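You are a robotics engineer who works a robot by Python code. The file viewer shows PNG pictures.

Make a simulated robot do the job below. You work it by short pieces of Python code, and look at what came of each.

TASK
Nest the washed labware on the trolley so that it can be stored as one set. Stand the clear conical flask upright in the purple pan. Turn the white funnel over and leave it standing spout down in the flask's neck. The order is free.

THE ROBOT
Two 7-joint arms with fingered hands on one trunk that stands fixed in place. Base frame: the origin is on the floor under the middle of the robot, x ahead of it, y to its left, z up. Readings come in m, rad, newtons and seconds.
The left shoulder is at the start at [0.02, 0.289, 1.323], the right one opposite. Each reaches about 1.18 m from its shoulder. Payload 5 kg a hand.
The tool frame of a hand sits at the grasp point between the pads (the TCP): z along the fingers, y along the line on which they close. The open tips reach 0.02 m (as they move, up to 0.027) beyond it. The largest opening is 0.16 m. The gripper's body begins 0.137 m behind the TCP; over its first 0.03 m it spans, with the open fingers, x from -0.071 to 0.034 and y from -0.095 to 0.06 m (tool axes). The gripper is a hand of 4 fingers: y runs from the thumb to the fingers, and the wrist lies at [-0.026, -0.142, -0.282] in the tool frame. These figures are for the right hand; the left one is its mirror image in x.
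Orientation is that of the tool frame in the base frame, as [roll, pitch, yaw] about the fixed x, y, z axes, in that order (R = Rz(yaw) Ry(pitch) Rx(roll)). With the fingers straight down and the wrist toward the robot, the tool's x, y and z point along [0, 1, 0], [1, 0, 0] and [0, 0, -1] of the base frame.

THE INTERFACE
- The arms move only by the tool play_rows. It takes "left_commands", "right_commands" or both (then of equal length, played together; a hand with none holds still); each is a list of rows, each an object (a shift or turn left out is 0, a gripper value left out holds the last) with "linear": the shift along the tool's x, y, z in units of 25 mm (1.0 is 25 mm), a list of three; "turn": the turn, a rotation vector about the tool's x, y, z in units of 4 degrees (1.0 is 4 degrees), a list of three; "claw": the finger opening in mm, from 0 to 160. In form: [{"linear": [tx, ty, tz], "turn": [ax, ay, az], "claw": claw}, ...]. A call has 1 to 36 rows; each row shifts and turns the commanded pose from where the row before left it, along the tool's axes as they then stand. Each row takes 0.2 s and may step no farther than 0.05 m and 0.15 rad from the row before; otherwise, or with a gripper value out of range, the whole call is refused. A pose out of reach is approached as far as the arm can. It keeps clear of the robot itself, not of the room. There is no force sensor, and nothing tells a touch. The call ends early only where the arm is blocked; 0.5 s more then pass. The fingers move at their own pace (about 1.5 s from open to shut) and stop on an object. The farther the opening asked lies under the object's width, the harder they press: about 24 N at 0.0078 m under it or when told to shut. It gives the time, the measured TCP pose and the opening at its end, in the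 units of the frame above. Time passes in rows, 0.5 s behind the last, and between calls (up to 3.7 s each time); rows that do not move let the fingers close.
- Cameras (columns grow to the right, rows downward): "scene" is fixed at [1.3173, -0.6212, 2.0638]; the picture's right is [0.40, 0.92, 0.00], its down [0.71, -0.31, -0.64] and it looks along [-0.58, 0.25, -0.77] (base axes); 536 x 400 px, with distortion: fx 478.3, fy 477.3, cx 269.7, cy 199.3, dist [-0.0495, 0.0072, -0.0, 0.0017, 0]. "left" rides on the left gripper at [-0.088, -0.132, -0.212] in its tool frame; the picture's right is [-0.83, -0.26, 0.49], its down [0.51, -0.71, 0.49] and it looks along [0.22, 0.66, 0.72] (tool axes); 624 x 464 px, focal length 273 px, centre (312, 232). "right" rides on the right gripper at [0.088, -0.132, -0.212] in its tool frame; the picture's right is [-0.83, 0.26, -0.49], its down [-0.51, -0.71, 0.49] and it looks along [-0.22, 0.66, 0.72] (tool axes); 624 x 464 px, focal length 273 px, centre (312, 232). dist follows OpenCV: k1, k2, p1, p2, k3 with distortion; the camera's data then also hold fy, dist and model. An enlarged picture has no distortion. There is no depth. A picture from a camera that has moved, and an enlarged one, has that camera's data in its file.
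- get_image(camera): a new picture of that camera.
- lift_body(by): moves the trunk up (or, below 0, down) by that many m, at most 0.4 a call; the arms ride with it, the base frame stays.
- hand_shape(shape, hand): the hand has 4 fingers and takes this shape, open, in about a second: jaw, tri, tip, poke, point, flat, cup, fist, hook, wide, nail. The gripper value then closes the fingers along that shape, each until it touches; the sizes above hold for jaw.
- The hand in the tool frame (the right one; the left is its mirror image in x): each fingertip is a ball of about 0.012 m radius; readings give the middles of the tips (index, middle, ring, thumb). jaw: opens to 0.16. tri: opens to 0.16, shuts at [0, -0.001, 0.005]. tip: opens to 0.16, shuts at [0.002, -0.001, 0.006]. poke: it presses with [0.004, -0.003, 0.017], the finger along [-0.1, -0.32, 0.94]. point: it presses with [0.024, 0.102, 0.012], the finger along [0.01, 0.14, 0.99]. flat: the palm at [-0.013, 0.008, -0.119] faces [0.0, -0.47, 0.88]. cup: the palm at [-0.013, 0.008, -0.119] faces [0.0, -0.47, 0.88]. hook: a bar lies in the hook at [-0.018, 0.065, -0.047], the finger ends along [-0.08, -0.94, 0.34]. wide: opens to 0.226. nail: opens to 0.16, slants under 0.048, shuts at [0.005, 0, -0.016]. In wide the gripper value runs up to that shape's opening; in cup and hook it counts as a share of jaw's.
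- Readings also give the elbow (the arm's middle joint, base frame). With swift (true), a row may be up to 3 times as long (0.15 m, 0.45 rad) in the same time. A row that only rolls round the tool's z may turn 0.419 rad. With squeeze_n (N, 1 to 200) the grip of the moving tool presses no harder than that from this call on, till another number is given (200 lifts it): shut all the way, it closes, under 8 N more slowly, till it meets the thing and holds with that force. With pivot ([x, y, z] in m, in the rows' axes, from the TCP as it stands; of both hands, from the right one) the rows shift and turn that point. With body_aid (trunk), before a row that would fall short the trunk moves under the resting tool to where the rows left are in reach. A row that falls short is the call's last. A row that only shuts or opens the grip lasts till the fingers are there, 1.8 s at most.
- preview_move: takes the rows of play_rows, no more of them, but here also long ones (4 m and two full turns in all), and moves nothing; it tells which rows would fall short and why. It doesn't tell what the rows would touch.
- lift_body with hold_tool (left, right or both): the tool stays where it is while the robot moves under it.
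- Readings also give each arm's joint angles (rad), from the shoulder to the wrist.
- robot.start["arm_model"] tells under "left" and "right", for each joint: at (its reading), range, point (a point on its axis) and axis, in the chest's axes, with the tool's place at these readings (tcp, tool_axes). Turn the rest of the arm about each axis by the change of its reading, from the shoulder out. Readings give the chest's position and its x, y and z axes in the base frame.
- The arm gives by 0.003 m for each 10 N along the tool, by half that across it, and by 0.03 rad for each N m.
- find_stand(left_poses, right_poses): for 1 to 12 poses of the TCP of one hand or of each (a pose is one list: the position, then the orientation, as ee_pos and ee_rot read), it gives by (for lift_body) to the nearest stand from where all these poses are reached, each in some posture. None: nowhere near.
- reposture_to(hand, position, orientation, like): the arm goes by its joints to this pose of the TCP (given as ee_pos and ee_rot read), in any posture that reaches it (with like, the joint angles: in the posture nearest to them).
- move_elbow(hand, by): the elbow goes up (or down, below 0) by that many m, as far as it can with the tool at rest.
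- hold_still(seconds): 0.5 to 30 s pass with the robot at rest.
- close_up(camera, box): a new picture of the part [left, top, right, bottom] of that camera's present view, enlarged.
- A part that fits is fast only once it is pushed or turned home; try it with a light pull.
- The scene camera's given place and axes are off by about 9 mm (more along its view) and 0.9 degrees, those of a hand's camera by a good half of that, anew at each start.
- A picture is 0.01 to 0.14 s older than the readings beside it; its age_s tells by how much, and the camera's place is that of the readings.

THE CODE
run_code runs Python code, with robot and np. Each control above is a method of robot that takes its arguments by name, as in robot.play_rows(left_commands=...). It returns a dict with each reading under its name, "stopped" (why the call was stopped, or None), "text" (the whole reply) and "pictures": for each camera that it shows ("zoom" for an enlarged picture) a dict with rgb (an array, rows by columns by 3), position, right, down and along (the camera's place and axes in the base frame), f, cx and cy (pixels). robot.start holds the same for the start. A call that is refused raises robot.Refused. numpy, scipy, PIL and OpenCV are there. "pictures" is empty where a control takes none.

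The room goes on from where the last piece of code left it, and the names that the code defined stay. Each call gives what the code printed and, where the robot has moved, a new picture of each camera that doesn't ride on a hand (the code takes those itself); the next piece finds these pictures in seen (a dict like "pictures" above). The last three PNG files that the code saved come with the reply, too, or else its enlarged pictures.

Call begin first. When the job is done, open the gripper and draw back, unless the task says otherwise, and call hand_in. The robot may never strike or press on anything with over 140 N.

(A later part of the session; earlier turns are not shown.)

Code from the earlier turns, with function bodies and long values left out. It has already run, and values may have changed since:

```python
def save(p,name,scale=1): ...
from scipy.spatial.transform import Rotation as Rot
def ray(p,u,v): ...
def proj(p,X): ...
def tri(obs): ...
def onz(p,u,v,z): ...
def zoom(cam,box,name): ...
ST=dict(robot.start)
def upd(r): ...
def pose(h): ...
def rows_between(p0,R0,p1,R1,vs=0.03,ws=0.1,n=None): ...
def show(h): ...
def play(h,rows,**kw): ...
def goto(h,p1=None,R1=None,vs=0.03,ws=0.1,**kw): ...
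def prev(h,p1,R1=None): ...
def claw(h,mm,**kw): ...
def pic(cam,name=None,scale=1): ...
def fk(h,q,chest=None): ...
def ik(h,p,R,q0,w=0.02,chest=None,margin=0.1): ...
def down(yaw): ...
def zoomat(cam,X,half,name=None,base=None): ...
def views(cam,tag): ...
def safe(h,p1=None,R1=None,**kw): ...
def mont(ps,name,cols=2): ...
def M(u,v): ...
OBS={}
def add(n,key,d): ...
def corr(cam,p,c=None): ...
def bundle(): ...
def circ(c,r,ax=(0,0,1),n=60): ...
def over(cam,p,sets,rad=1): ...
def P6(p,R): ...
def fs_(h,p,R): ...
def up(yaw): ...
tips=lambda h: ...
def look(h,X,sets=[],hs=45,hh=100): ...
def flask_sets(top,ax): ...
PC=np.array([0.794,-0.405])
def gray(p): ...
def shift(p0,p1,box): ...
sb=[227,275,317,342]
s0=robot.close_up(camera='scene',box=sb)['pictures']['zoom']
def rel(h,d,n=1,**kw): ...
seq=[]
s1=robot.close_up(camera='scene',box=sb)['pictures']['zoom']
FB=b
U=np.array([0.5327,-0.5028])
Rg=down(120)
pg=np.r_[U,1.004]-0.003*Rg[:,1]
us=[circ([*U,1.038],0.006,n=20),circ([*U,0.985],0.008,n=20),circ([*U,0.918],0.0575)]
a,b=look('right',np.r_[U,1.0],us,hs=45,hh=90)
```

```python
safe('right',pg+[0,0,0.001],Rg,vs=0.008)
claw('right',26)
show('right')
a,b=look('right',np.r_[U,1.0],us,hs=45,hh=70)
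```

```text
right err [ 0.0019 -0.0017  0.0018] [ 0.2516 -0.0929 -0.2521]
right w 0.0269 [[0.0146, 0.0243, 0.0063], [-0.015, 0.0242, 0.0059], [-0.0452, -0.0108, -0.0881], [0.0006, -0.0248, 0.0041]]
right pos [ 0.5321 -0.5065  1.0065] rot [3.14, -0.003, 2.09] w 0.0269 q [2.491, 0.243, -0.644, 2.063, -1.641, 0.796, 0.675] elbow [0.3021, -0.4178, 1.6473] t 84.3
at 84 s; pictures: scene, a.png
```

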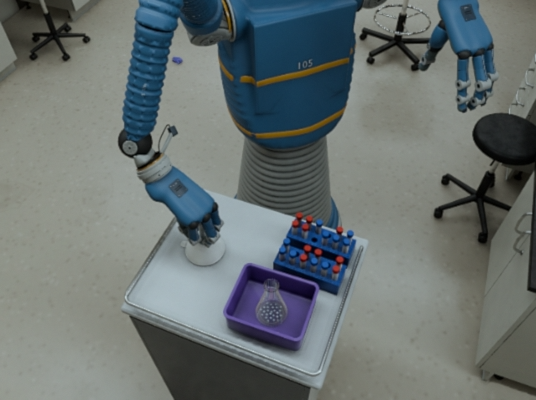

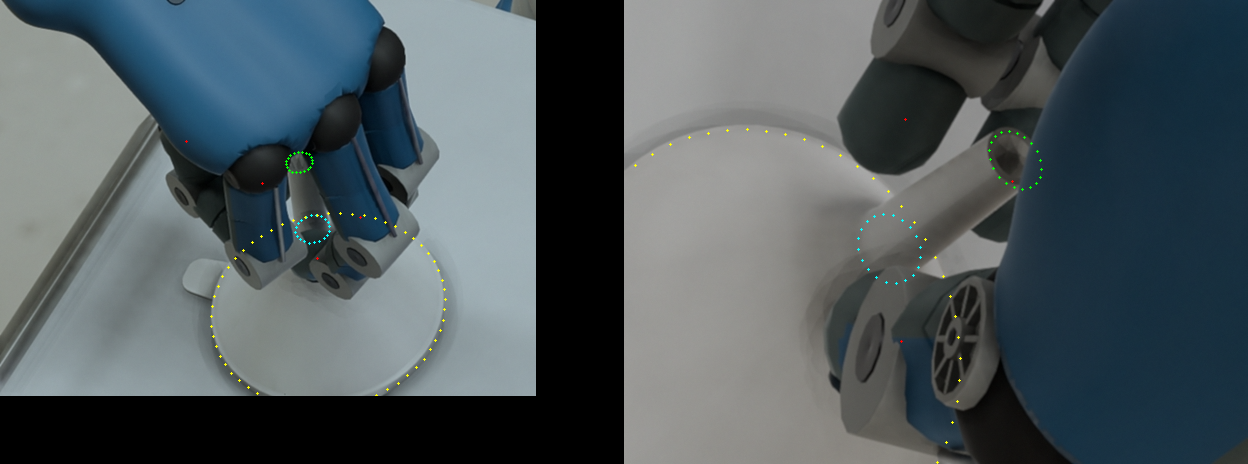

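```python
rel('right',[-0.0012,0.0015,-0.001])
play('right',[{'claw':c} for c in(22,18,14,10,6)]+[{'claw':0}],squeeze_n=8)
print(ST['right_width'],ST['right_fingertips']); show('right')
a,b=look('right',np.r_[U,1.0],us,hs=45,hh=70)
```

```text
0.0118 [[0.0149, 0.0169, 0.0061], [-0.0163, 0.0161, 0.0051], [-0.0449, -0.0062, -0.1024], [0.0003, -0.0161, 0.0037]]
right pos [ 0.5312 -0.5044  1.0059] rot [3.138, -0.003, 2.09] w 0.0118 q [2.491, 0.244, -0.642, 2.068, -1.637, 0.794, 0.668] elbow [0.3021, -0.4178, 1.6473] t 87.5
at 88 s; pictures: scene, a.png
```

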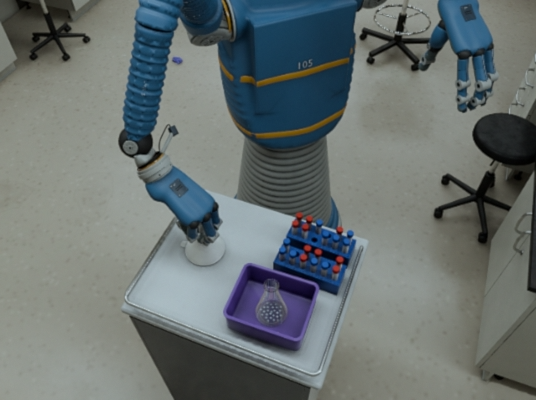

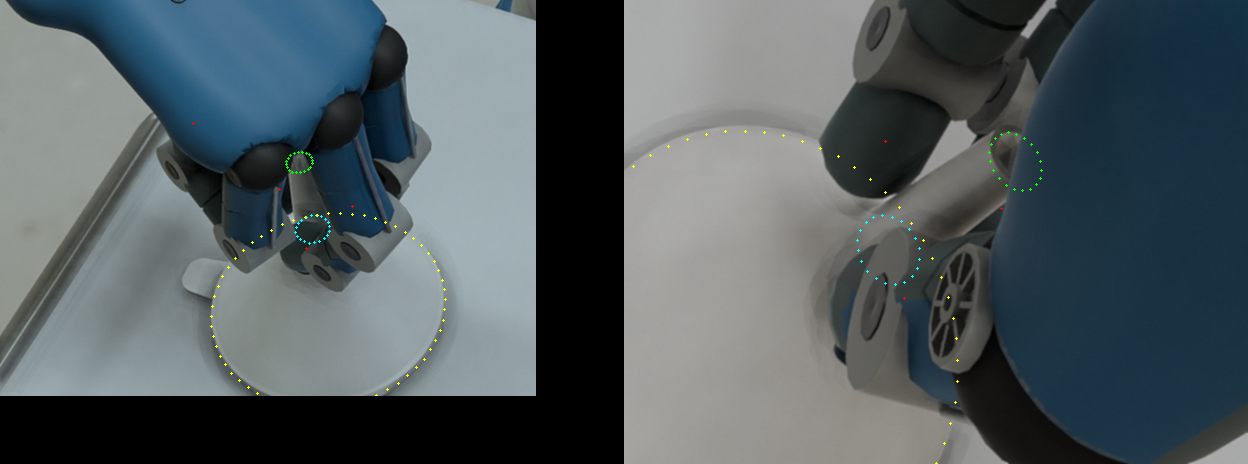

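```python
def prevpath(h,wps):
    p0,R0=pose(h); rows=[]
    for p1,R1 in wps:
        p1=np.array(p1,float); rows+=rows_between(p0,R0,p1,R1,n=1); p0,R0=p1,R1
    r=robot.preview_move(**{h+'_commands':rows}); return r
def Ry(d): return Rot.from_euler('y',d,degrees=True).as_matrix()
def Rx(d): return Rot.from_euler('x',d,degrees=True).as_matrix()
def Rz(d): return Rot.from_euler('z',d,degrees=True).as_matrix()
def flipR(psi,ang): return down(psi+90)@Ry(-ang)
print(flipR(0,90)[:,2])
for psi,H in[(-30,[0.62,0.05,1.33]),(-10,[0.62,0.08,1.33]),(-50,[0.58,0.0,1.35]),(-30,[0.65,0.05,1.4])]:
    wps=[([0.505,-0.365,1.15],down(30)),([0.505,-0.365,1.005],down(30)),([0.505,-0.365,1.15],down(30)),([0.56,-0.2,1.22],flipR(psi,0))]
    wps+=[([0.58,-0.15,1.22],flipR(psi,45)),([0.6,-0.1,1.25],flipR(psi,90)),(H,flipR(psi,135)),(H,flipR(psi,180))]
    r=prevpath('left',wps); print(psi,H,r['text'],[k for k in r])
    q=np.array(ST['left_joint angles'])
    for p,R in wps:
        q,e=ik('left',np.array(p),R,q); print('   ',q.round(2),round(e,3),fk('left',q)[2][3])
```

```text
[-0. -1. -0.]
-30 [0.62, 0.05, 1.33] left hand would fall short: row 7, 8 (row 7: joint 3, 5 at its end (1 is at the shoulder); short by 0.004 m and 0.017 rad; another posture of the arm reaches the last pose; with body_aid the robot looks for a place from which the rows are in reach)
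left fingertips at the last pose, as now bent (base frame): [[0.705, 0.014, 1.333], [0.691, -0.013, 1.334], [0.677, -0.038, 1.328], [0.54, 0.096, 1.331]] ['stopped', 'text', 'left hand would fall short', 'left fingertips at the last pose, as now bent (base frame)', 'pictures']
    [ 2.1  -0.2   1.28  1.46  1.75  0.73 -2.47] 0.0 [0.397  0.1693 1.5309]
    [ 1.95 -0.27  1.11  1.49  1.48  0.57 -2.24] 0.0 [0.4173 0.1429 1.4661]
    [ 2.06 -0.19  1.32  1.46  1.7   0.77 -2.46] 0.0 [0.4049 0.1733 1.5184]
    [ 2.31  0.05  1.21  1.72  1.66  0.9  -1.94] 0.0 [0.3595 0.2824 1.614 ]
    [ 1.87  0.54  1.37  1.83  1.86  0.5  -2.17] 0.0 [0.4049 0.4901 1.4351]
    [ 1.06  0.63  2.06  1.73  2.38  0.53 -2.71] 0.0 [0.3577 0.5291 1.1489]
    [ 0.66  0.6   2.47  1.79  2.76  0.54 -2.68] 0.531 [0.2744 0.5251 1.0368]
    [ 0.7   0.47  1.99  1.85  1.28 -0.94 -0.81] 0.001 [0.2947 0.4654 1.014 ]
-10 [0.62, 0.08, 1.33] every row is in reach
left fingertips at the last pose, as now bent (base frame): [[0.712, 0.075, 1.333], [0.708, 0.045, 1.334], [0.704, 0.016, 1.328], [0.529, 0.096, 1.331]] ['stopped', 'text', 'every row is in reach', 'left fingertips at the last pose, as now bent (base frame)', 'pictures']
    [ 2.1  -0.2   1.28  1.46  1.75  0.73 -2.47] 0.0 [0.397  0.1693 1.5309]
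    [ 1.95 -0.27  1.11  1.49  1.48  0.57 -2.24] 0.0 [0.4173 0.1429 1.4661]
    [ 2.06 -0.19  1.32  1.46  1.7   0.77 -2.46] 0.0 [0.4049 0.1733 1.5184]
    [ 2.41 -0.07  1.15  1.68  1.73  1.02 -1.6 ] 0.0 [0.3263 0.2277 1.6428]
    [ 1.97  0.53  1.32  2.05  1.08  0.63 -1.13] 0.0 [0.3938 0.4893 1.4686]
    [ 1.07  0.75  1.94  2.05  0.7   0.2  -1.03] 0.001 [0.3313 0.5718 1.164 ]
    [ 0.63  0.79  2.26  1.97  0.94 -0.44 -0.98] 0.0 [0.2355 0.5882 1.0648]
    [ 0.42  0.26  2.34  1.85  1.11 -0.8  -1.07] 0.0 [0.2186 0.3819 0.9305]
-50 [0.58, 0.0, 1.35] left hand would fall short: row 8 (row 8: joint 3, 5 at its end (1 is at the shoulder); short by 0.002 m and 0.489 rad; another posture of the arm reaches the last pose; with body_aid the robot looks for a place from which the rows are in reach)
left fingertips at the last pose, as now bent (base frame): [[0.648, -0.063, 1.354], [0.625, -0.083, 1.355], [0.604, -0.102, 1.349], [0.521, 0.071, 1.351]] ['stopped', 'text', 'left hand would fall short', 'left fingertips at the last pose, as now bent (base frame)', 'pictures']
    [ 2.1  -0.2   1.28  1.46  1.75  0.73 -2.47] 0.0 [0.397  0.1693 1.5309]
    [ 1.95 -0.27  1.11  1.49  1.48  0.57 -2.24] 0.0 [0.4173 0.1429 1.4661]
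    [ 2.06 -0.19  1.32  1.46  1.7   0.77 -2.46] 0.0 [0.4049 0.1733 1.5184]
    [ 2.18  0.14  1.3   1.7   1.73  0.83 -2.41] 0.0 [0.3917 0.323  1.5697]
    [ 1.65  0.44  1.64  1.53  2.22  0.86 -2.83] 0.0 [0.4377 0.4487 1.356 ]
    [ 1.12  0.42  2.11  1.33  2.53  1.06 -2.9 ] 0.0 [0.4055 0.4452 1.1541]
    [ 0.7   0.43  2.47  1.64  2.76  0.86 -2.58] 0.196 [0.308  0.4584 1.0223]
    [ 0.33  0.23  2.47  2.15  2.76  0.03 -2.29] 1.009 [0.1857 0.3698 0.9129]
-30 [0.65, 0.05, 1.4] left hand would fall short: row 8 (row 8: joint 3, 5 at its end (1 is at the shoulder); short by 0.002 m and 0.768 rad; another posture of the arm reaches the last pose; with body_aid the robot looks for a place from which the rows are in reach)
left fingertips at the last pose, as now bent (base frame): [[0.735, 0.014, 1.403], [0.721, -0.013, 1.404], [0.707, -0.038, 1.398], [0.57, 0.096, 1.401]] ['stopped', 'text', 'left hand would fall short', 'left fingertips at the last pose, as now bent (base frame)', 'pictures']
    [ 2.1  -0.2   1.28  1.46  1.75  0.73 -2.47] 0.0 [0.397  0.1693 1.5309]
    [ 1.95 -0.27  1.11  1.49  1.48  0.57 -2.24] 0.0 [0.4173 0.1429 1.4661]
    [ 2.06 -0.19  1.32  1.46  1.7   0.77 -2.46] 0.0 [0.4049 0.1733 1.5184]
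    [ 2.31  0.05  1.21  1.72  1.66  0.9  -1.94] 0.0 [0.3595 0.2824 1.614 ]
    [ 1.87  0.54  1.37  1.83  1.86  0.5  -2.17] 0.0 [0.4049 0.4901 1.4351]
    [ 1.06  0.63  2.06  1.73  2.38  0.53 -2.71] 0.0 [0.3577 0.5291 1.1489]
    [ 0.78  0.59  2.47  1.76  2.76  0.49 -2.59] 0.418 [0.308  0.5214 1.0676]
    [ 0.76  0.44  2.09  1.87  1.38 -0.81 -0.87] 0.001 [0.3184 0.4528 1.0295]
at 88 s; pictures: scene
```

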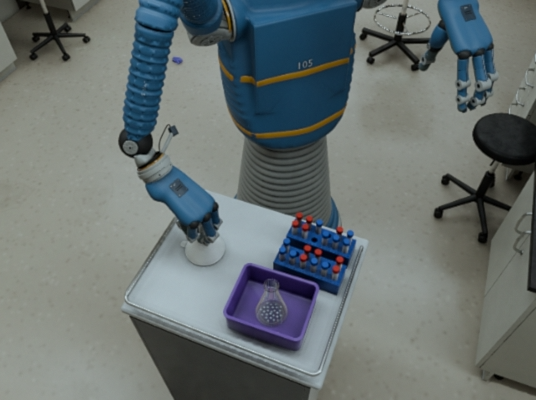

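```python
pG,RG=pose('right')
uT=RG.T@(np.r_[U,0.914]-pG); uA=RG.T@np.array([0,0,1.])
def funnel_sets(base,ax):
    ax=np.array(ax); return [circ(base+0.124*ax,0.006,ax,20),circ(base+0.071*ax,0.008,ax,20),circ(base+0.004*ax,0.0575,ax)]
rel('right',[0,0,0.03],6)
p,R=pose('right'); print(ST['right_width'],ST['right_fingertips'])
a,b=look('right',p+[0,0,-0.04],funnel_sets(p+R@uT,R@uA),hs=45,hh=100)
prev('right',[0.503,-0.367,1.035],down(70));
```

```text
0.0101 [[0.0149, 0.0169, 0.0061], [-0.0155, 0.0165, 0.0063], [-0.0449, -0.0062, -0.1024], [0.0003, -0.0161, 0.0037]]
every row is in reach
right fingertips at the last pose, as now bent (base frame): [[0.526, -0.36, 1.028], [0.513, -0.388, 1.028], [0.482, -0.407, 1.136], [0.489, -0.362, 1.03]]
at 89 s; pictures: scene, a.png
```

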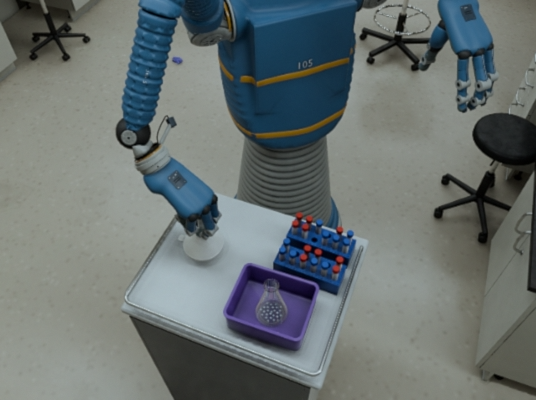

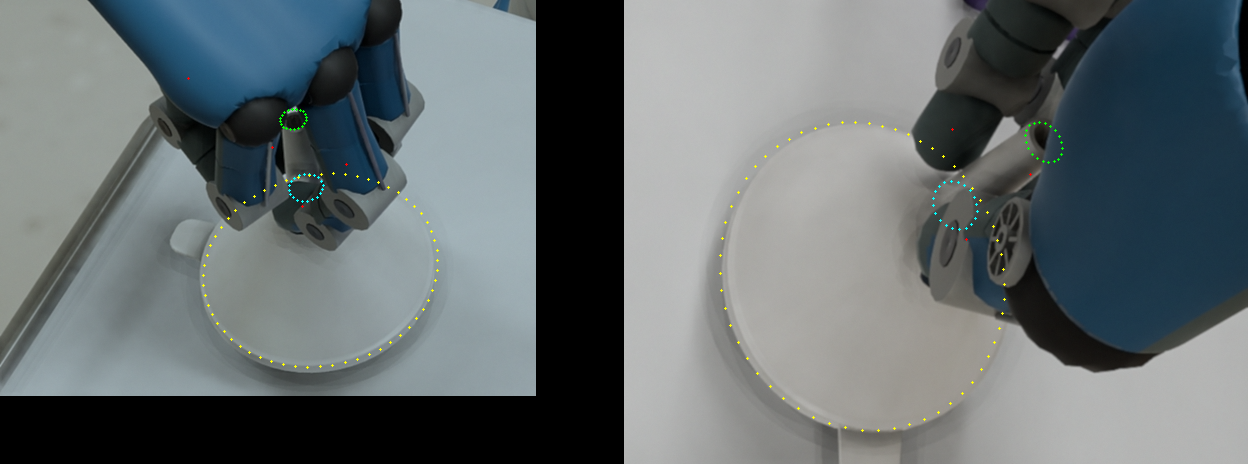

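```python
Rn=down(70); U2=np.array([0.507,-0.363])
pn=np.r_[U2-(Rn@uT)[:2],pG[2]+0.03]
safe('right',pn,Rn,vs=0.012,ws=0.06)
p,R=pose('right'); print(ST['right_width'],ST['right_fingertips'])
safe('right',np.r_[pn[:2],pG[2]+0.006],Rn,vs=0.006)
rel('right',[0,0,pG[2]-0.0008-pose('right')[0][2]],4)
show('right')
p,R=pose('right')
a,b=look('right',p+[0,0,-0.04],funnel_sets(p+R@uT,R@uA),hs=45,hh=100)
```

```text
right err [ 0.0015  0.0015 -0.0013] [-0.3592 -0.1493  0.0161]
0.0086 [[0.0154, 0.016, 0.0063], [-0.0155, 0.0165, 0.0063], [-0.0453, -0.0059, -0.1035], [-0.0001, -0.0152, 0.0032]]
right err [-0.0004 -0.0009 -0.0019] [ 0.0027 -0.1592 -0.2138]
right pos [ 0.5038 -0.3639  1.0071] rot [3.139, -0.001, 1.218] w 0.0089 q [2.567, -0.239, -0.288, 2.498, -0.297, 0.532, 0.654] elbow [0.2832, -0.192, 1.6738] t 95.9
at 96 s; pictures: scene, a.png
```

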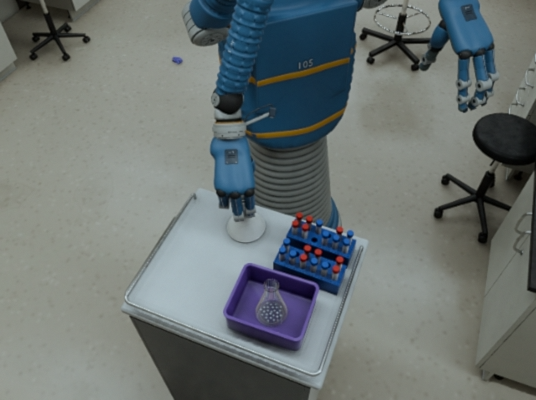

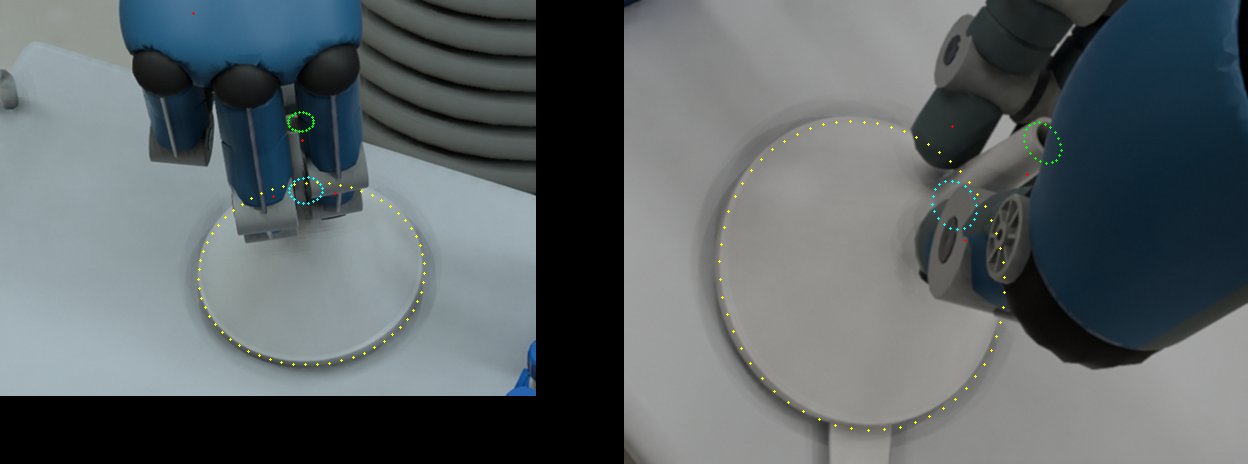

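```python
rel('right',[0,0,-0.0015],2)
for k in range(5):
    upd(robot.hold_still(seconds=5)); print(ST['right_ee_pos'],ST['right_width'],ST['right_fingertips'])
p,R=pose('right')
a,b=look('right',p+[0,0,-0.04],funnel_sets(p+R@uT,R@uA),hs=45,hh=100)
```

```text
[0.5049, -0.3651, 1.0067] 0.0087 [[0.0154, 0.0171, 0.0051], [-0.0152, 0.0152, 0.0057], [-0.045, -0.0071, -0.1024], [0.0, -0.016, 0.0043]]
[0.5049, -0.3651, 1.0067] 0.0087 [[0.0154, 0.0171, 0.0051], [-0.0152, 0.0152, 0.0057], [-0.045, -0.0071, -0.1024], [0.0, -0.016, 0.0043]]
[0.5048, -0.365, 1.0068] 0.0077 [[0.0154, 0.0171, 0.0051], [-0.0152, 0.0152, 0.0057], [-0.045, -0.0071, -0.1024], [0.0014, -0.0158, 0.0036]]
[0.5049, -0.365, 1.0068] 0.0077 [[0.0154, 0.0171, 0.0051], [-0.0152, 0.0152, 0.0057], [-0.045, -0.0071, -0.1024], [0.0014, -0.0158, 0.0036]]
[0.5049, -0.3651, 1.0068] 0.0075 [[0.0154, 0.0171, 0.0051], [-0.0149, 0.0166, 0.006], [-0.045, -0.0071, -0.1024], [0.0014, -0.0158, 0.0036]]
at 121 s; pictures: scene, a.png
```

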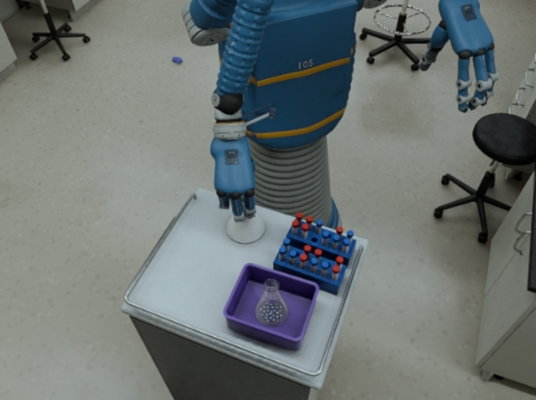

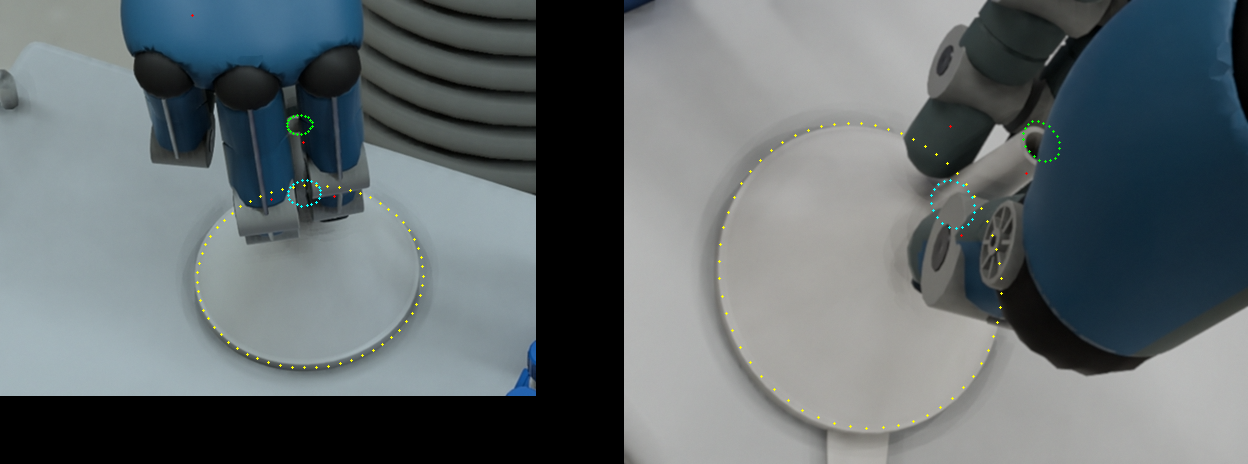

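```python
play('right',[{'claw':c} for c in(14,20,28,38,50)]+[{}]*2)
rel('right',[0,0,0.06],8)
safe('right',[0.52,-0.40,1.14],down(85),vs=0.015)
safe('right',[0.52,-0.47,1.18],down(110),vs=0.02)
sU=zoomat('scene',np.r_[U2,0.97],45); rU=zoomat('right',np.r_[U2,0.97],70)
show('right')
mont([over('scene',sU,funnel_sets(np.r_[U2,0.914],[0,0,1.])),over('right',rU,funnel_sets(np.r_[U2,0.914],[0,0,1.]))],'a.png')
safe('right',[0.58,-0.65,1.30],down(110),vs=0.03)
upd(robot.hand_shape(shape='tri',hand='left')); claw('left',55)
safe('left',[0.56,-0.15,1.25],down(60),vs=0.03); show('left')
lv1=views('left','l1')
```

```text
right err [-0.0016 -0.0006  0.0003] [0.2041 0.3614 0.0275]
right err [ 0.0014  0.0004 -0.002 ] [ 0.0018 -0.3403 -0.0491]
right pos [ 0.5214 -0.4696  1.178 ] rot [3.136, 0.002, 1.919] w 0.0463 q [2.862, 0.047, -0.658, 2.159, -1.93, 0.71, 1.211] elbow [0.1678, -0.3345, 1.7431] t 130.7
right err [0.0003 0.0007 0.0011] [ 0.1927 -0.0269  0.0651]
left w 0.0557 [[-0.0152, 0.0402, 0.0064], [0.0156, 0.0395, 0.0055], [0.045, -0.0109, -0.0862], [0.0003, -0.0408, 0.0045]]
left err [-0.0009  0.0025 -0.0008] [-0.0666 -0.0009  0.1606]
left pos [ 0.5591 -0.1475  1.2492] rot [3.141, 0.001, 1.05] w 0.0558 q [2.402, 0.175, 1.185, 1.834, 1.726, 0.876, -1.986] elbow [0.3311, 0.338, 1.6411] t 141.1
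at 141 s; pictures: scene, a.png, l1.png
```

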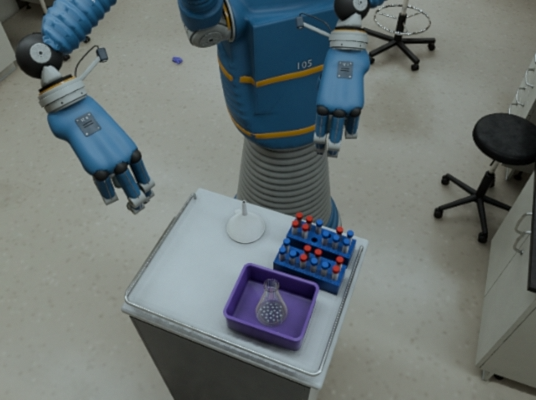

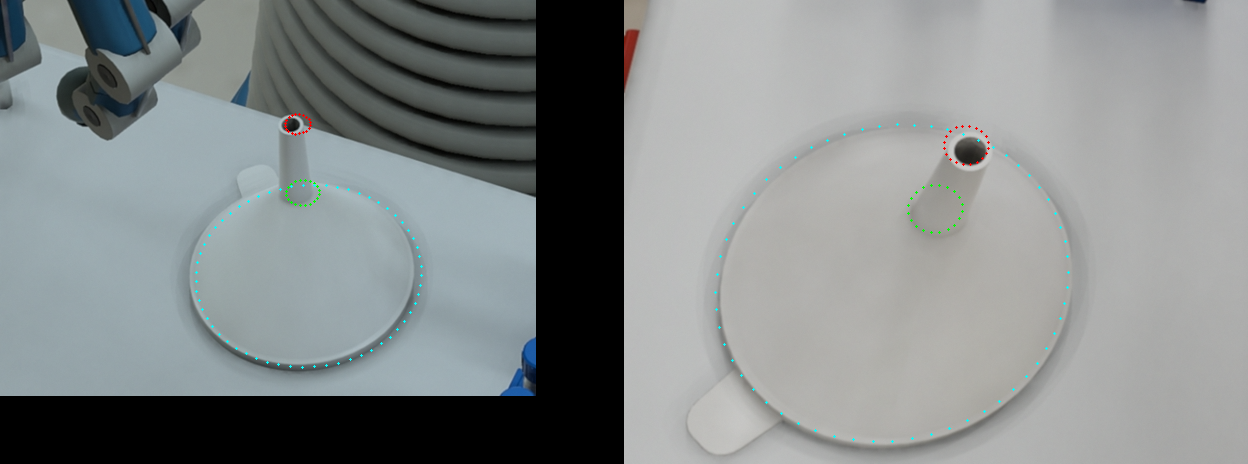

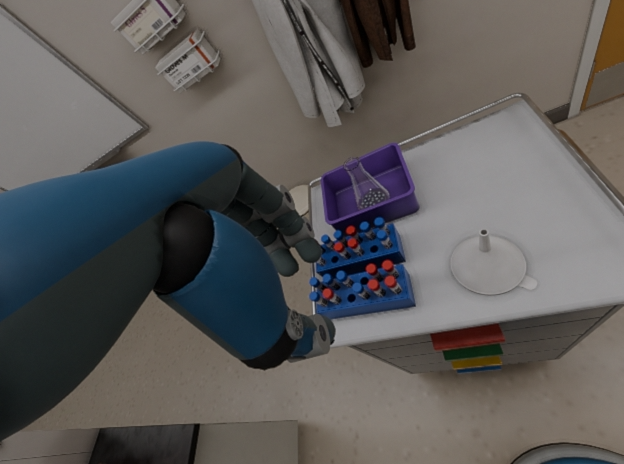

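```python
lU=zoomat('left',np.r_[U2,0.97],70,'b.png')
print(tri([(corr('scene',sU),292.5,124.5),(corr('right',rU),970-624,151)]))
psi=-5; H=np.array([0.62,0.06,1.33])
FLIP=[([0.56,-0.2,1.20],flipR(psi,0)),([0.58,-0.16,1.20],flipR(psi,45)),([0.6,-0.1,1.22],flipR(psi,90)),([0.62,0.02,1.31],flipR(psi,135)),(H,flipR(psi,180))]
print(prevpath('left',FLIP)['text'])
for p,R in FLIP:
    safe('left',p,R,vs=0.02,ws=0.08); show('left')
```

```text
(array([ 0.5063, -0.3653,  1.0384]), [0.0002, 0.0002])
every row is in reach
left fingertips at the last pose, as now bent (base frame): [[0.662, 0.07, 1.337], [0.659, 0.04, 1.337], [0.606, 0.015, 1.244], [0.58, 0.062, 1.336]]
left err [ 0.     -0.001   0.0014] [ 0.0491 -0.0959 -0.0304]
left pos [ 0.56   -0.201   1.2014] rot [3.14, -0.001, 1.483] w 0.0558 q [2.449, -0.105, 1.119, 1.721, 1.737, 1.019, -1.478] elbow [0.3153, 0.2083, 1.6526] t 142.9
left err [-0.0006  0.001   0.0008] [-0.0365 -0.0208 -0.2928]
left pos [ 0.5794 -0.159   1.2008] rot [3.141, 0.786, 1.478] w 0.0558 q [2.154, 0.438, 1.098, 2.115, 0.834, 0.572, -0.691] elbow [0.3774, 0.4495, 1.5423] t 145.6
left err [ 0.0005 -0.0004 -0.0014] [ 0.2172 -0.0122 -0.0643]
left pos [ 0.6005 -0.1004  1.2186] rot [-3.11, 1.567, 1.514] w 0.0558 q [1.115, 0.785, 1.787, 2.119, -0.108, 0.279, -0.239] elbow [0.3267, 0.5849, 1.1816] t 148.3
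left err [-0.0013  0.0003 -0.0016] [-0.1802  0.1783  0.3946]
left pos [0.6187 0.0203 1.3084] rot [-0.004, 0.782, -1.654] w 0.0558 q [0.351, 0.442, 2.571, 2.002, 0.26, -0.185, -0.634] elbow [0.1888, 0.4645, 0.9457] t 151.1
left err [ 0.0014 -0.0008  0.0005] [-0.2235  0.0766  0.2327]
left pos [0.6214 0.0592 1.3305] rot [-0.001, -0.004, -1.654] w 0.0558 q [0.304, 0.082, 2.477, 1.836, 0.897, -0.698, -1.061] elbow [0.1814, 0.3036, 0.9031] t 153.5
at 153 s; pictures: scene, b.png
```

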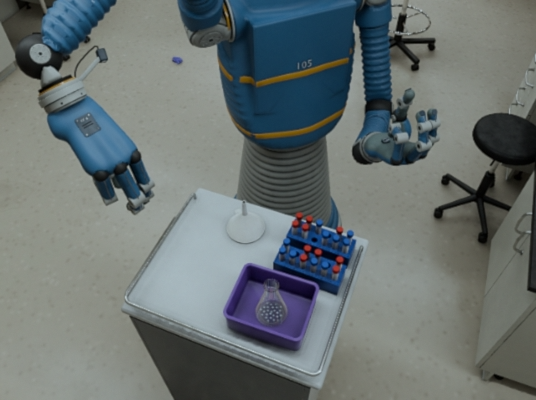

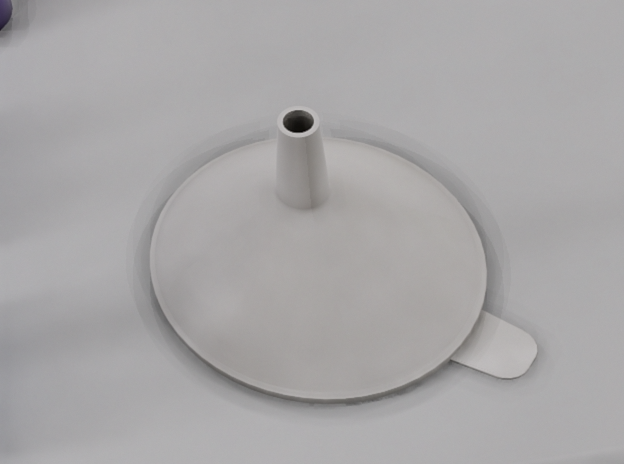

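```python
print(prevpath('right',[([0.62,-0.4,1.52],down(125)),([0.62,0.06,1.52],down(135)),([0.62,0.06,1.415],down(135))])['text'])
for p,R in FLIP[::-1][1:]:
    safe('left',p,R,vs=0.025,ws=0.1)
show('left')
U2=np.array([0.5063,-0.3653]); Rl=down(40)
pl=np.r_[U2,1.004]-0.0038*Rl[:,1]
safe('left',np.r_[pl[:2],1.16],Rl,vs=0.02); show('left')
lU2=zoomat('left',np.r_[U2,0.97],70,'b.png')
safe('left',np.r_[pl[:2],1.08],Rl,vs=0.01); show('left')
us=funnel_sets(np.r_[U2,0.914],[0,0,1.])
a,lU3=look('left',np.r_[U2,1.0],us,hs=45,hh=90)
```

```text
every row is in reach
right fingertips at the last pose, as now bent (base frame): [[0.635, 0.097, 1.405], [0.656, 0.076, 1.405], [0.644, 0.021, 1.499], [0.593, 0.033, 1.407]]
left err [-0.0013  0.0014 -0.0012] [ 0.0307 -0.0434 -0.3807]
left err [ 0.0003 -0.0011  0.003 ] [ 0.0143  0.1019 -0.007 ]
left err [-0.0003 -0.0002 -0.001 ] [ 0.0448 -0.3945  0.0715]
left err [ 0.0012 -0.0006  0.0004] [-0.0541  0.0388 -0.0304]
left pos [ 0.5612 -0.2006  1.2004] rot [-3.141, 0.001, 1.483] w 0.0558 q [1.777, -0.01, 1.747, 1.719, 1.143, 1.74, -1.569] elbow [0.4577, 0.2485, 1.4218] t 163.7
left err [-0.0017 -0.0009 -0.0031] [-0.027   0.3517  0.1638]
left pos [ 0.5022 -0.3633  1.1569] rot [-3.138, 0.005, 0.701] w 0.0558 q [1.681, -0.175, 1.745, 1.532, 1.182, 1.299, -2.258] elbow [0.4461, 0.1762, 1.3772] t 166.7
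left err [0.0005 0.0007 0.0027] [-0.1505 -0.0519  0.2217]
left pos [ 0.5044 -0.3617  1.0827] rot [3.139, 0.001, 0.702] w 0.0558 q [1.593, -0.161, 1.648, 1.569, 1.079, 1.225, -2.21] elbow [0.4549, 0.1842, 1.3362] t 168.6
at 169 s; pictures: scene, b.png, a.png
```

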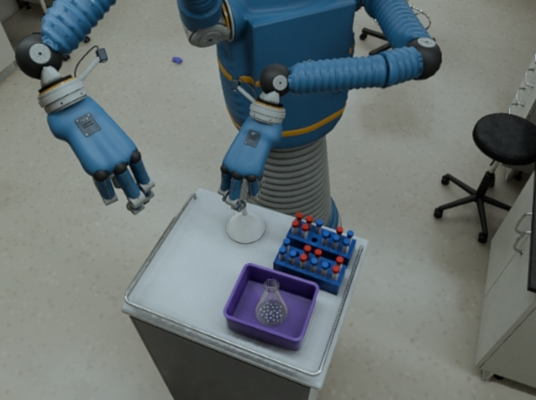

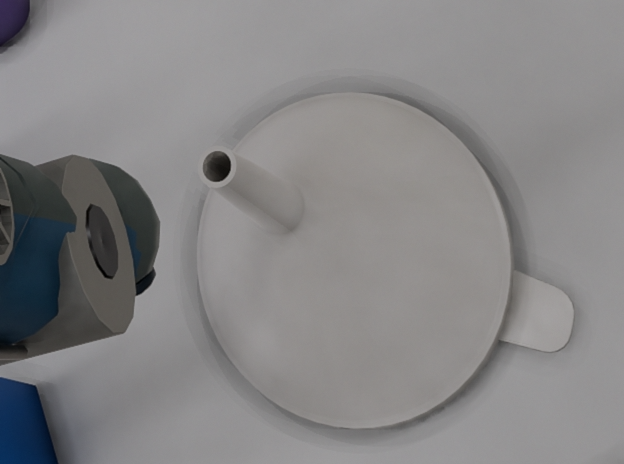

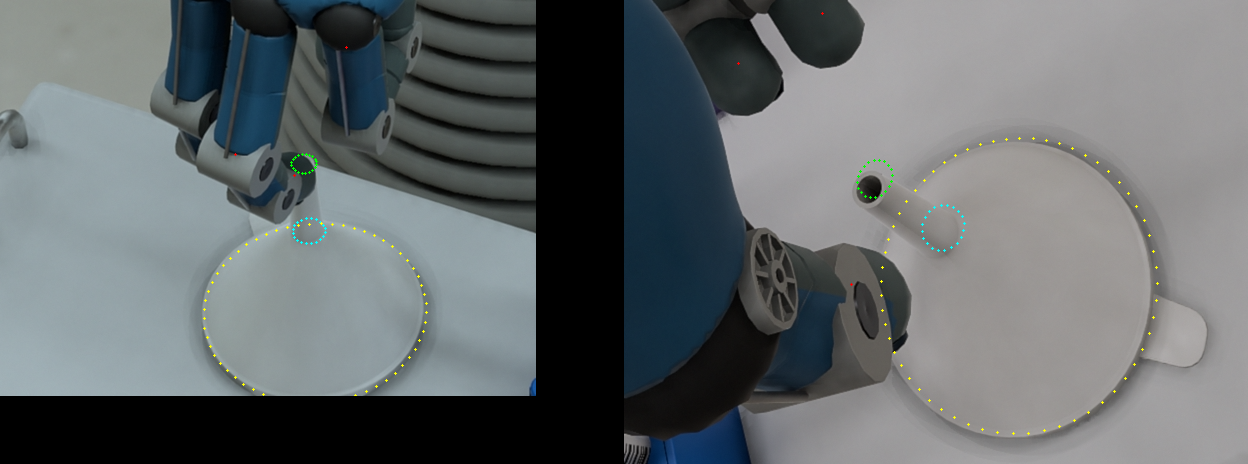

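```python
OBS['tip2']=[('scene',sU,292.5,124.5),('right',rU,970-624,151),('left',lU,298,121.5),('left',lU2,217,166),('left',lU3,870-624,189)]
OBS['tab2']=[('right',rU,696-624,440),('left',lU,532,366),('left',lU2,571,323),('left',lU3,1205-624,342)]
P=bundle()
U2=P['tip2'][:2]; pl=np.r_[U2,1.004]-0.0038*Rl[:,1]
safe('left',pl,Rl,vs=0.008)
claw('left',26); show('left'); print(pl)
us=funnel_sets(np.r_[U2,0.914],[0,0,1.])
a,b=look('left',np.r_[U2,1.0],us,hs=45,hh=80)
```

```text
right [ 0.0022  0.0003  0.0012 -0.0035  0.0006 -0.0028]
left [ 0.0049  0.0007  0.0007 -0.0093  0.0014  0.0053]
scene [-0.0026 -0.0019 -0.0091  0.0042 -0.0112 -0.0018]
tip [ 0.5328 -0.5026  1.0378] [0.0005 0.0004 0.0026] [0.0006, 0.0003, 0.0003, 0.0007, 0.0004, 0.0005]
ftop [ 0.4848 -0.3542  1.0568] [0.0006 0.0008 0.0028] [0.0006, 0.0005, 0.0006, 0.0006, 0.0001]
drop [ 0.4857 -0.3557  0.9161] [0.0006 0.0008 0.0031] [0.001, 0.0006, 0.0005, 0.0014, 0.0012, 0.0019]
r2tr [ 0.6788 -0.3508  0.9693] [0.0006 0.0005 0.0027] [0.0013, 0.0028, 0.001, 0.0027, 0.002, 0.0006, 0.0006]
r2br [ 0.678  -0.3521  0.9221] [0.0006 0.0006 0.0029] [0.0006, 0.0018, 0.0019, 0.0027, 0.0008, 0.0035]
r2tl [ 0.6348 -0.3016  0.9651] [0.0009 0.0012 0.0032] [0.0007, 0.0028, 0.0019, 0.0005]
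r2bl [ 0.6349 -0.3028  0.9145] [0.0007 0.0007 0.0029] [0.001, 0.0007, 0.0004, 0.0004, 0.0004, 0.0003]
r1tl [ 0.5683 -0.234   0.9686] [0.0007 0.0008 0.0027] [0.001, 0.0004, 0.0008, 0.0006, 0.0006]
r1bl [ 0.5687 -0.2333  0.9149] [0.0007 0.0008 0.0029] [0.0005, 0.0005, 0.0008, 0.0005, 0.0003]
r1br [ 0.6143 -0.2813  0.9142] [0.0009 0.0014 0.0035] [0.0005, 0.001, 0.0012, 0.0006]
cap1 [ 0.7877 -0.2226  1.0175] [0.0009 0.0008 0.0027] [0.0009, 0.0012, 0.0003, 0.0007, 0.0011]
cap2 [ 0.7669 -0.2011  1.0177] [0.0009 0.0008 0.0028] [0.0004, 0.0007, 0.0005, 0.0004, 0.0008]
tip2 [ 0.5063 -0.3648  1.0381] [0.0006 0.0005 0.0025] [0.0003, 0.0001, 0.0004, 0.0004, 0.0008]
tab2 [ 0.4297 -0.3638  0.9164] [0.0007 0.0005 0.0036] [0.0002, 0.0008, 0.001, 0.0006]
left err [ 0.0021  0.0008 -0.0004] [ 0.3267 -0.2499 -0.4656]
left w 0.0235 [[-0.0149, 0.0238, 0.0056], [0.0149, 0.0238, 0.0057], [0.0458, -0.011, -0.0888], [-0.0006, -0.0218, 0.0038]]
left pos [ 0.5059 -0.3608  1.0038] rot [-3.14, -0.007, 0.69] w 0.0235 q [1.499, -0.162, 1.564, 1.56, 0.979, 1.166, -2.192] elbow [0.4552, 0.1841, 1.2918] t 172.7
[ 0.5039 -0.3618  1.004 ]
at 173 s; pictures: scene, a.png
```

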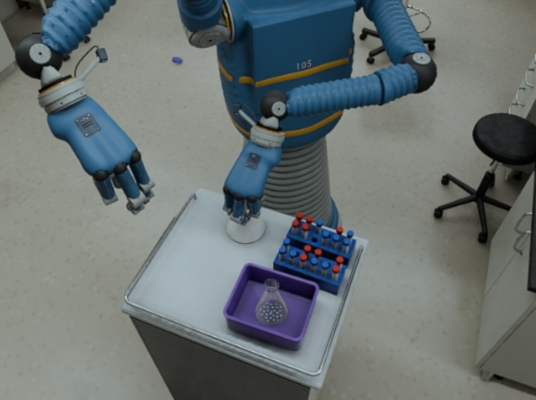

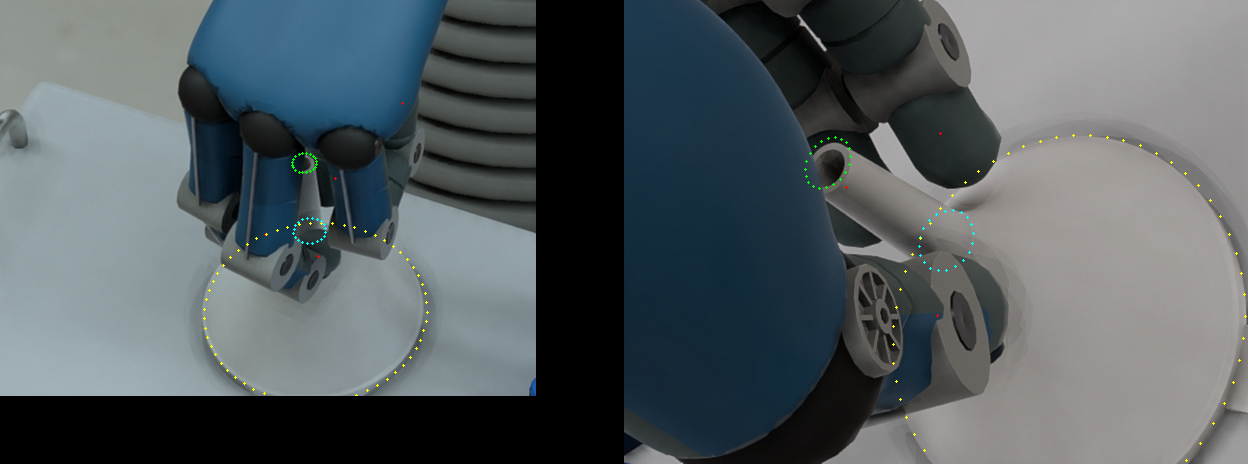

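```python
rel('left',[-0.0016,-0.0008,-0.002],2)
play('left',[{'claw':c} for c in(20,16,12,8,4)]+[{'claw':0}],squeeze_n=10)
upd(robot.hold_still(seconds=2))
print(ST['left_width'],ST['left_fingertips']); show('left')
pG,RG=pose('left'); uT=RG.T@(np.r_[U2,0.914]-pG); uA=RG.T@np.array([0,0,1.])
LB=[300,220,540,400]
g0=robot.close_up(camera='left',box=LB)['pictures']['zoom']
rel('left',[0,0,0.04],7)
print(ST['left_width'],ST['left_fingertips'])
def lookL():
    p,R=pose('left'); S=funnel_sets(p+R@uT,R@uA)
    g=robot.close_up(camera='left',box=LB)['pictures']['zoom']; s=zoomat('scene',p+R@uT*0.5,55)
    mont([over('scene',s,S),over('left',g,S)],'a.png'); print(ST['left_width'],ST['left_fingertips']); return s,g
s,g1=lookL()
```

```text
0.0127 [[-0.0148, 0.0158, 0.0062], [0.0146, 0.019, 0.0045], [0.0456, -0.0074, -0.1025], [-0.0009, -0.0173, 0.0046]]
left pos [ 0.5034 -0.3628  1.0009] rot [-3.142, -0.007, 0.69] w 0.0127 q [1.497, -0.164, 1.56, 1.564, 0.974, 1.164, -2.185] elbow [0.4535, 0.1818, 1.2913] t 178.3
0.0104 [[-0.0148, 0.0158, 0.0062], [0.0147, 0.0189, 0.0059], [0.0456, -0.0074, -0.1025], [0.0001, -0.0159, 0.0048]]
0.0104 [[-0.0148, 0.0158, 0.0062], [0.0147, 0.0189, 0.0059], [0.0456, -0.0074, -0.1025], [0.0001, -0.0159, 0.0048]]
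at 180 s; pictures: scene, a.png
```

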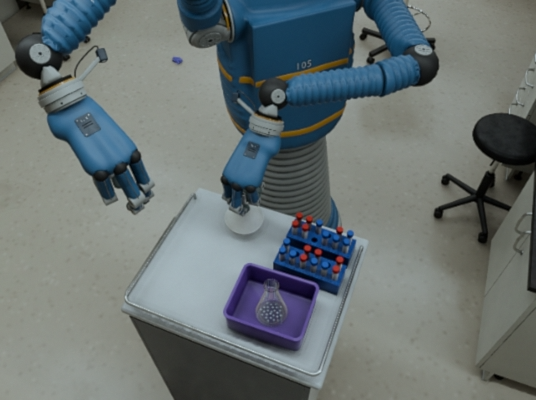

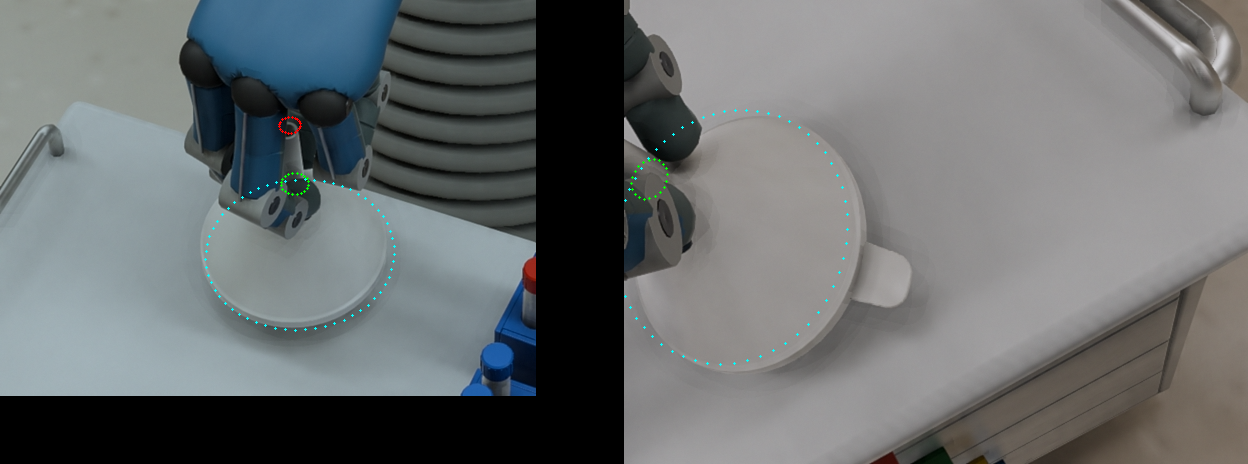

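```python
LB=[260,200,460,350]
g1=robot.close_up(camera='left',box=LB)['pictures']['zoom']
T1=[([0.54,-0.35,1.12],flipR(-30,0)),([0.55,-0.35,1.12],flipR(-25,45)),([0.55,-0.33,1.16],flipR(-15,90)),([0.6,-0.1,1.24],flipR(psi,90)),([0.63,0.04,1.33],flipR(psi,135)),([0.64,0.07,1.35],flipR(psi,180))]
print(prevpath('left',T1)['text'])
safe('left',*T1[0],vs=0.012,ws=0.06)
s,g2=lookL()
safe('left',*T1[1],vs=0.012,ws=0.06)
s,g3=lookL(); show('left')
mont([g1,g2,g3,s],'b.png')
```

```text
every row is in reach
left fingertips at the last pose, as now bent (base frame): [[0.656, 0.086, 1.356], [0.656, 0.055, 1.356], [0.628, 0.027, 1.247], [0.623, 0.073, 1.354]]
left err [-0.0007  0.001  -0.0008] [-0.1739  0.2718  0.0456]
0.0077 [[-0.0147, 0.0154, 0.006], [0.0147, 0.0189, 0.0059], [0.0456, -0.0074, -0.1025], [0.0001, -0.0159, 0.0048]]
left err [ 0.0008 -0.0005  0.0017] [-0.0064 -0.3372  0.0515]
0.0077 [[-0.0153, 0.014, 0.0061], [0.0162, 0.0175, 0.0057], [0.0453, -0.0071, -0.1041], [0.0001, -0.0159, 0.0048]]
left pos [ 0.5508 -0.3505  1.1217] rot [3.134, 0.783, 1.13] w 0.0077 q [1.269, 0.119, 1.862, 1.724, 0.951, 0.937, -1.716] elbow [0.4521, 0.31, 1.1998] t 185.6
at 186 s; pictures: scene, a.png, b.png
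```

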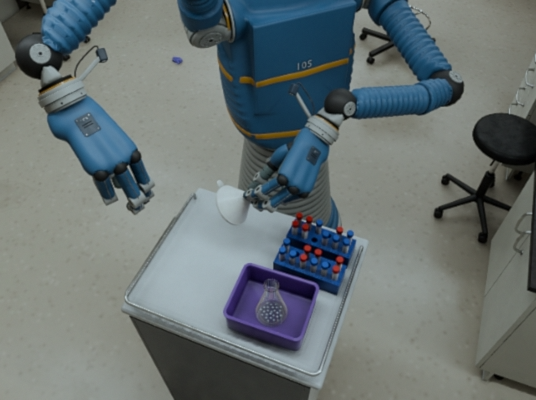

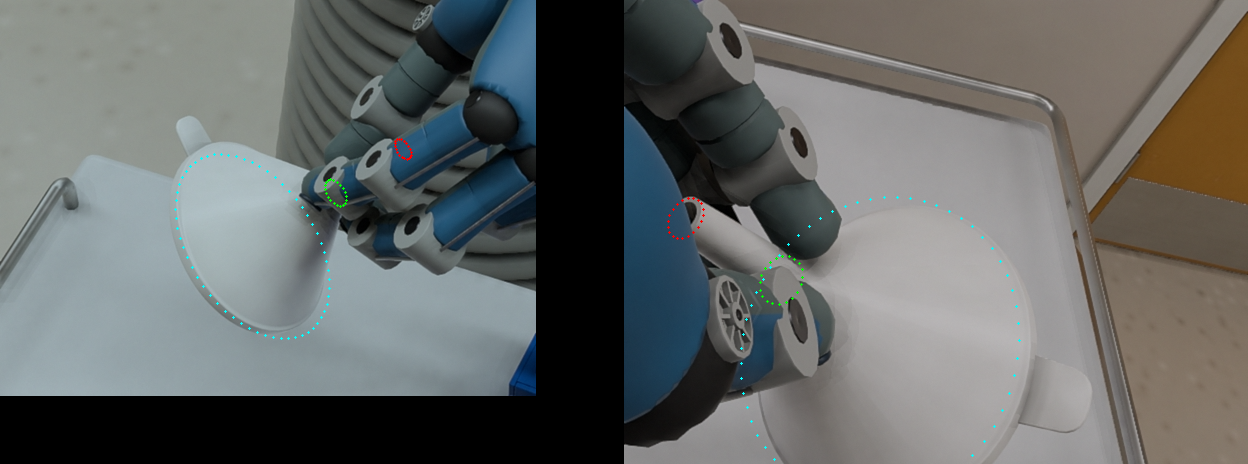

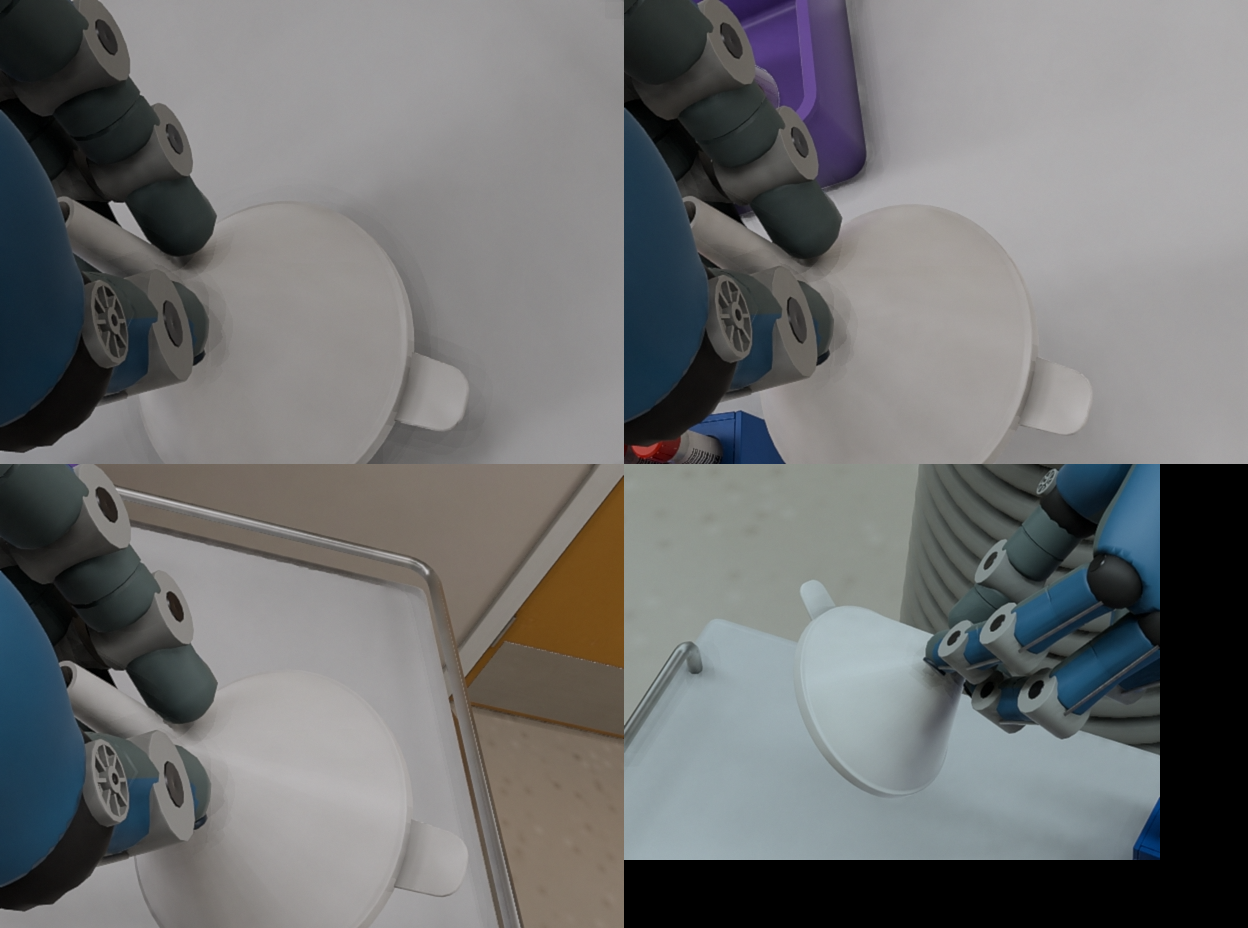

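```python
safe('left',*T1[2],vs=0.012,ws=0.06)
s,g4=lookL(); show('left')
print(shift(g3,g4,(400,350,475,440)))
```

```text
left err [ 0.0005  0.0004 -0.0011] [0.1024 0.0106 0.1954]
0.0071 [[-0.0153, 0.014, 0.0061], [0.0162, 0.0175, 0.0057], [0.0453, -0.0071, -0.1041], [0.0002, -0.0165, 0.0054]]
left pos [ 0.5505 -0.3296  1.1589] rot [-2.778, 1.569, 1.676] w 0.0071 q [0.71, 0.183, 2.108, 1.829, 0.653, 0.408, -1.48] elbow [0.3261, 0.3414, 0.9979] t 189.0
(np.float32(-0.17), np.float32(8.43), 0.59)
at 189 s; pictures: scene, a.png
```

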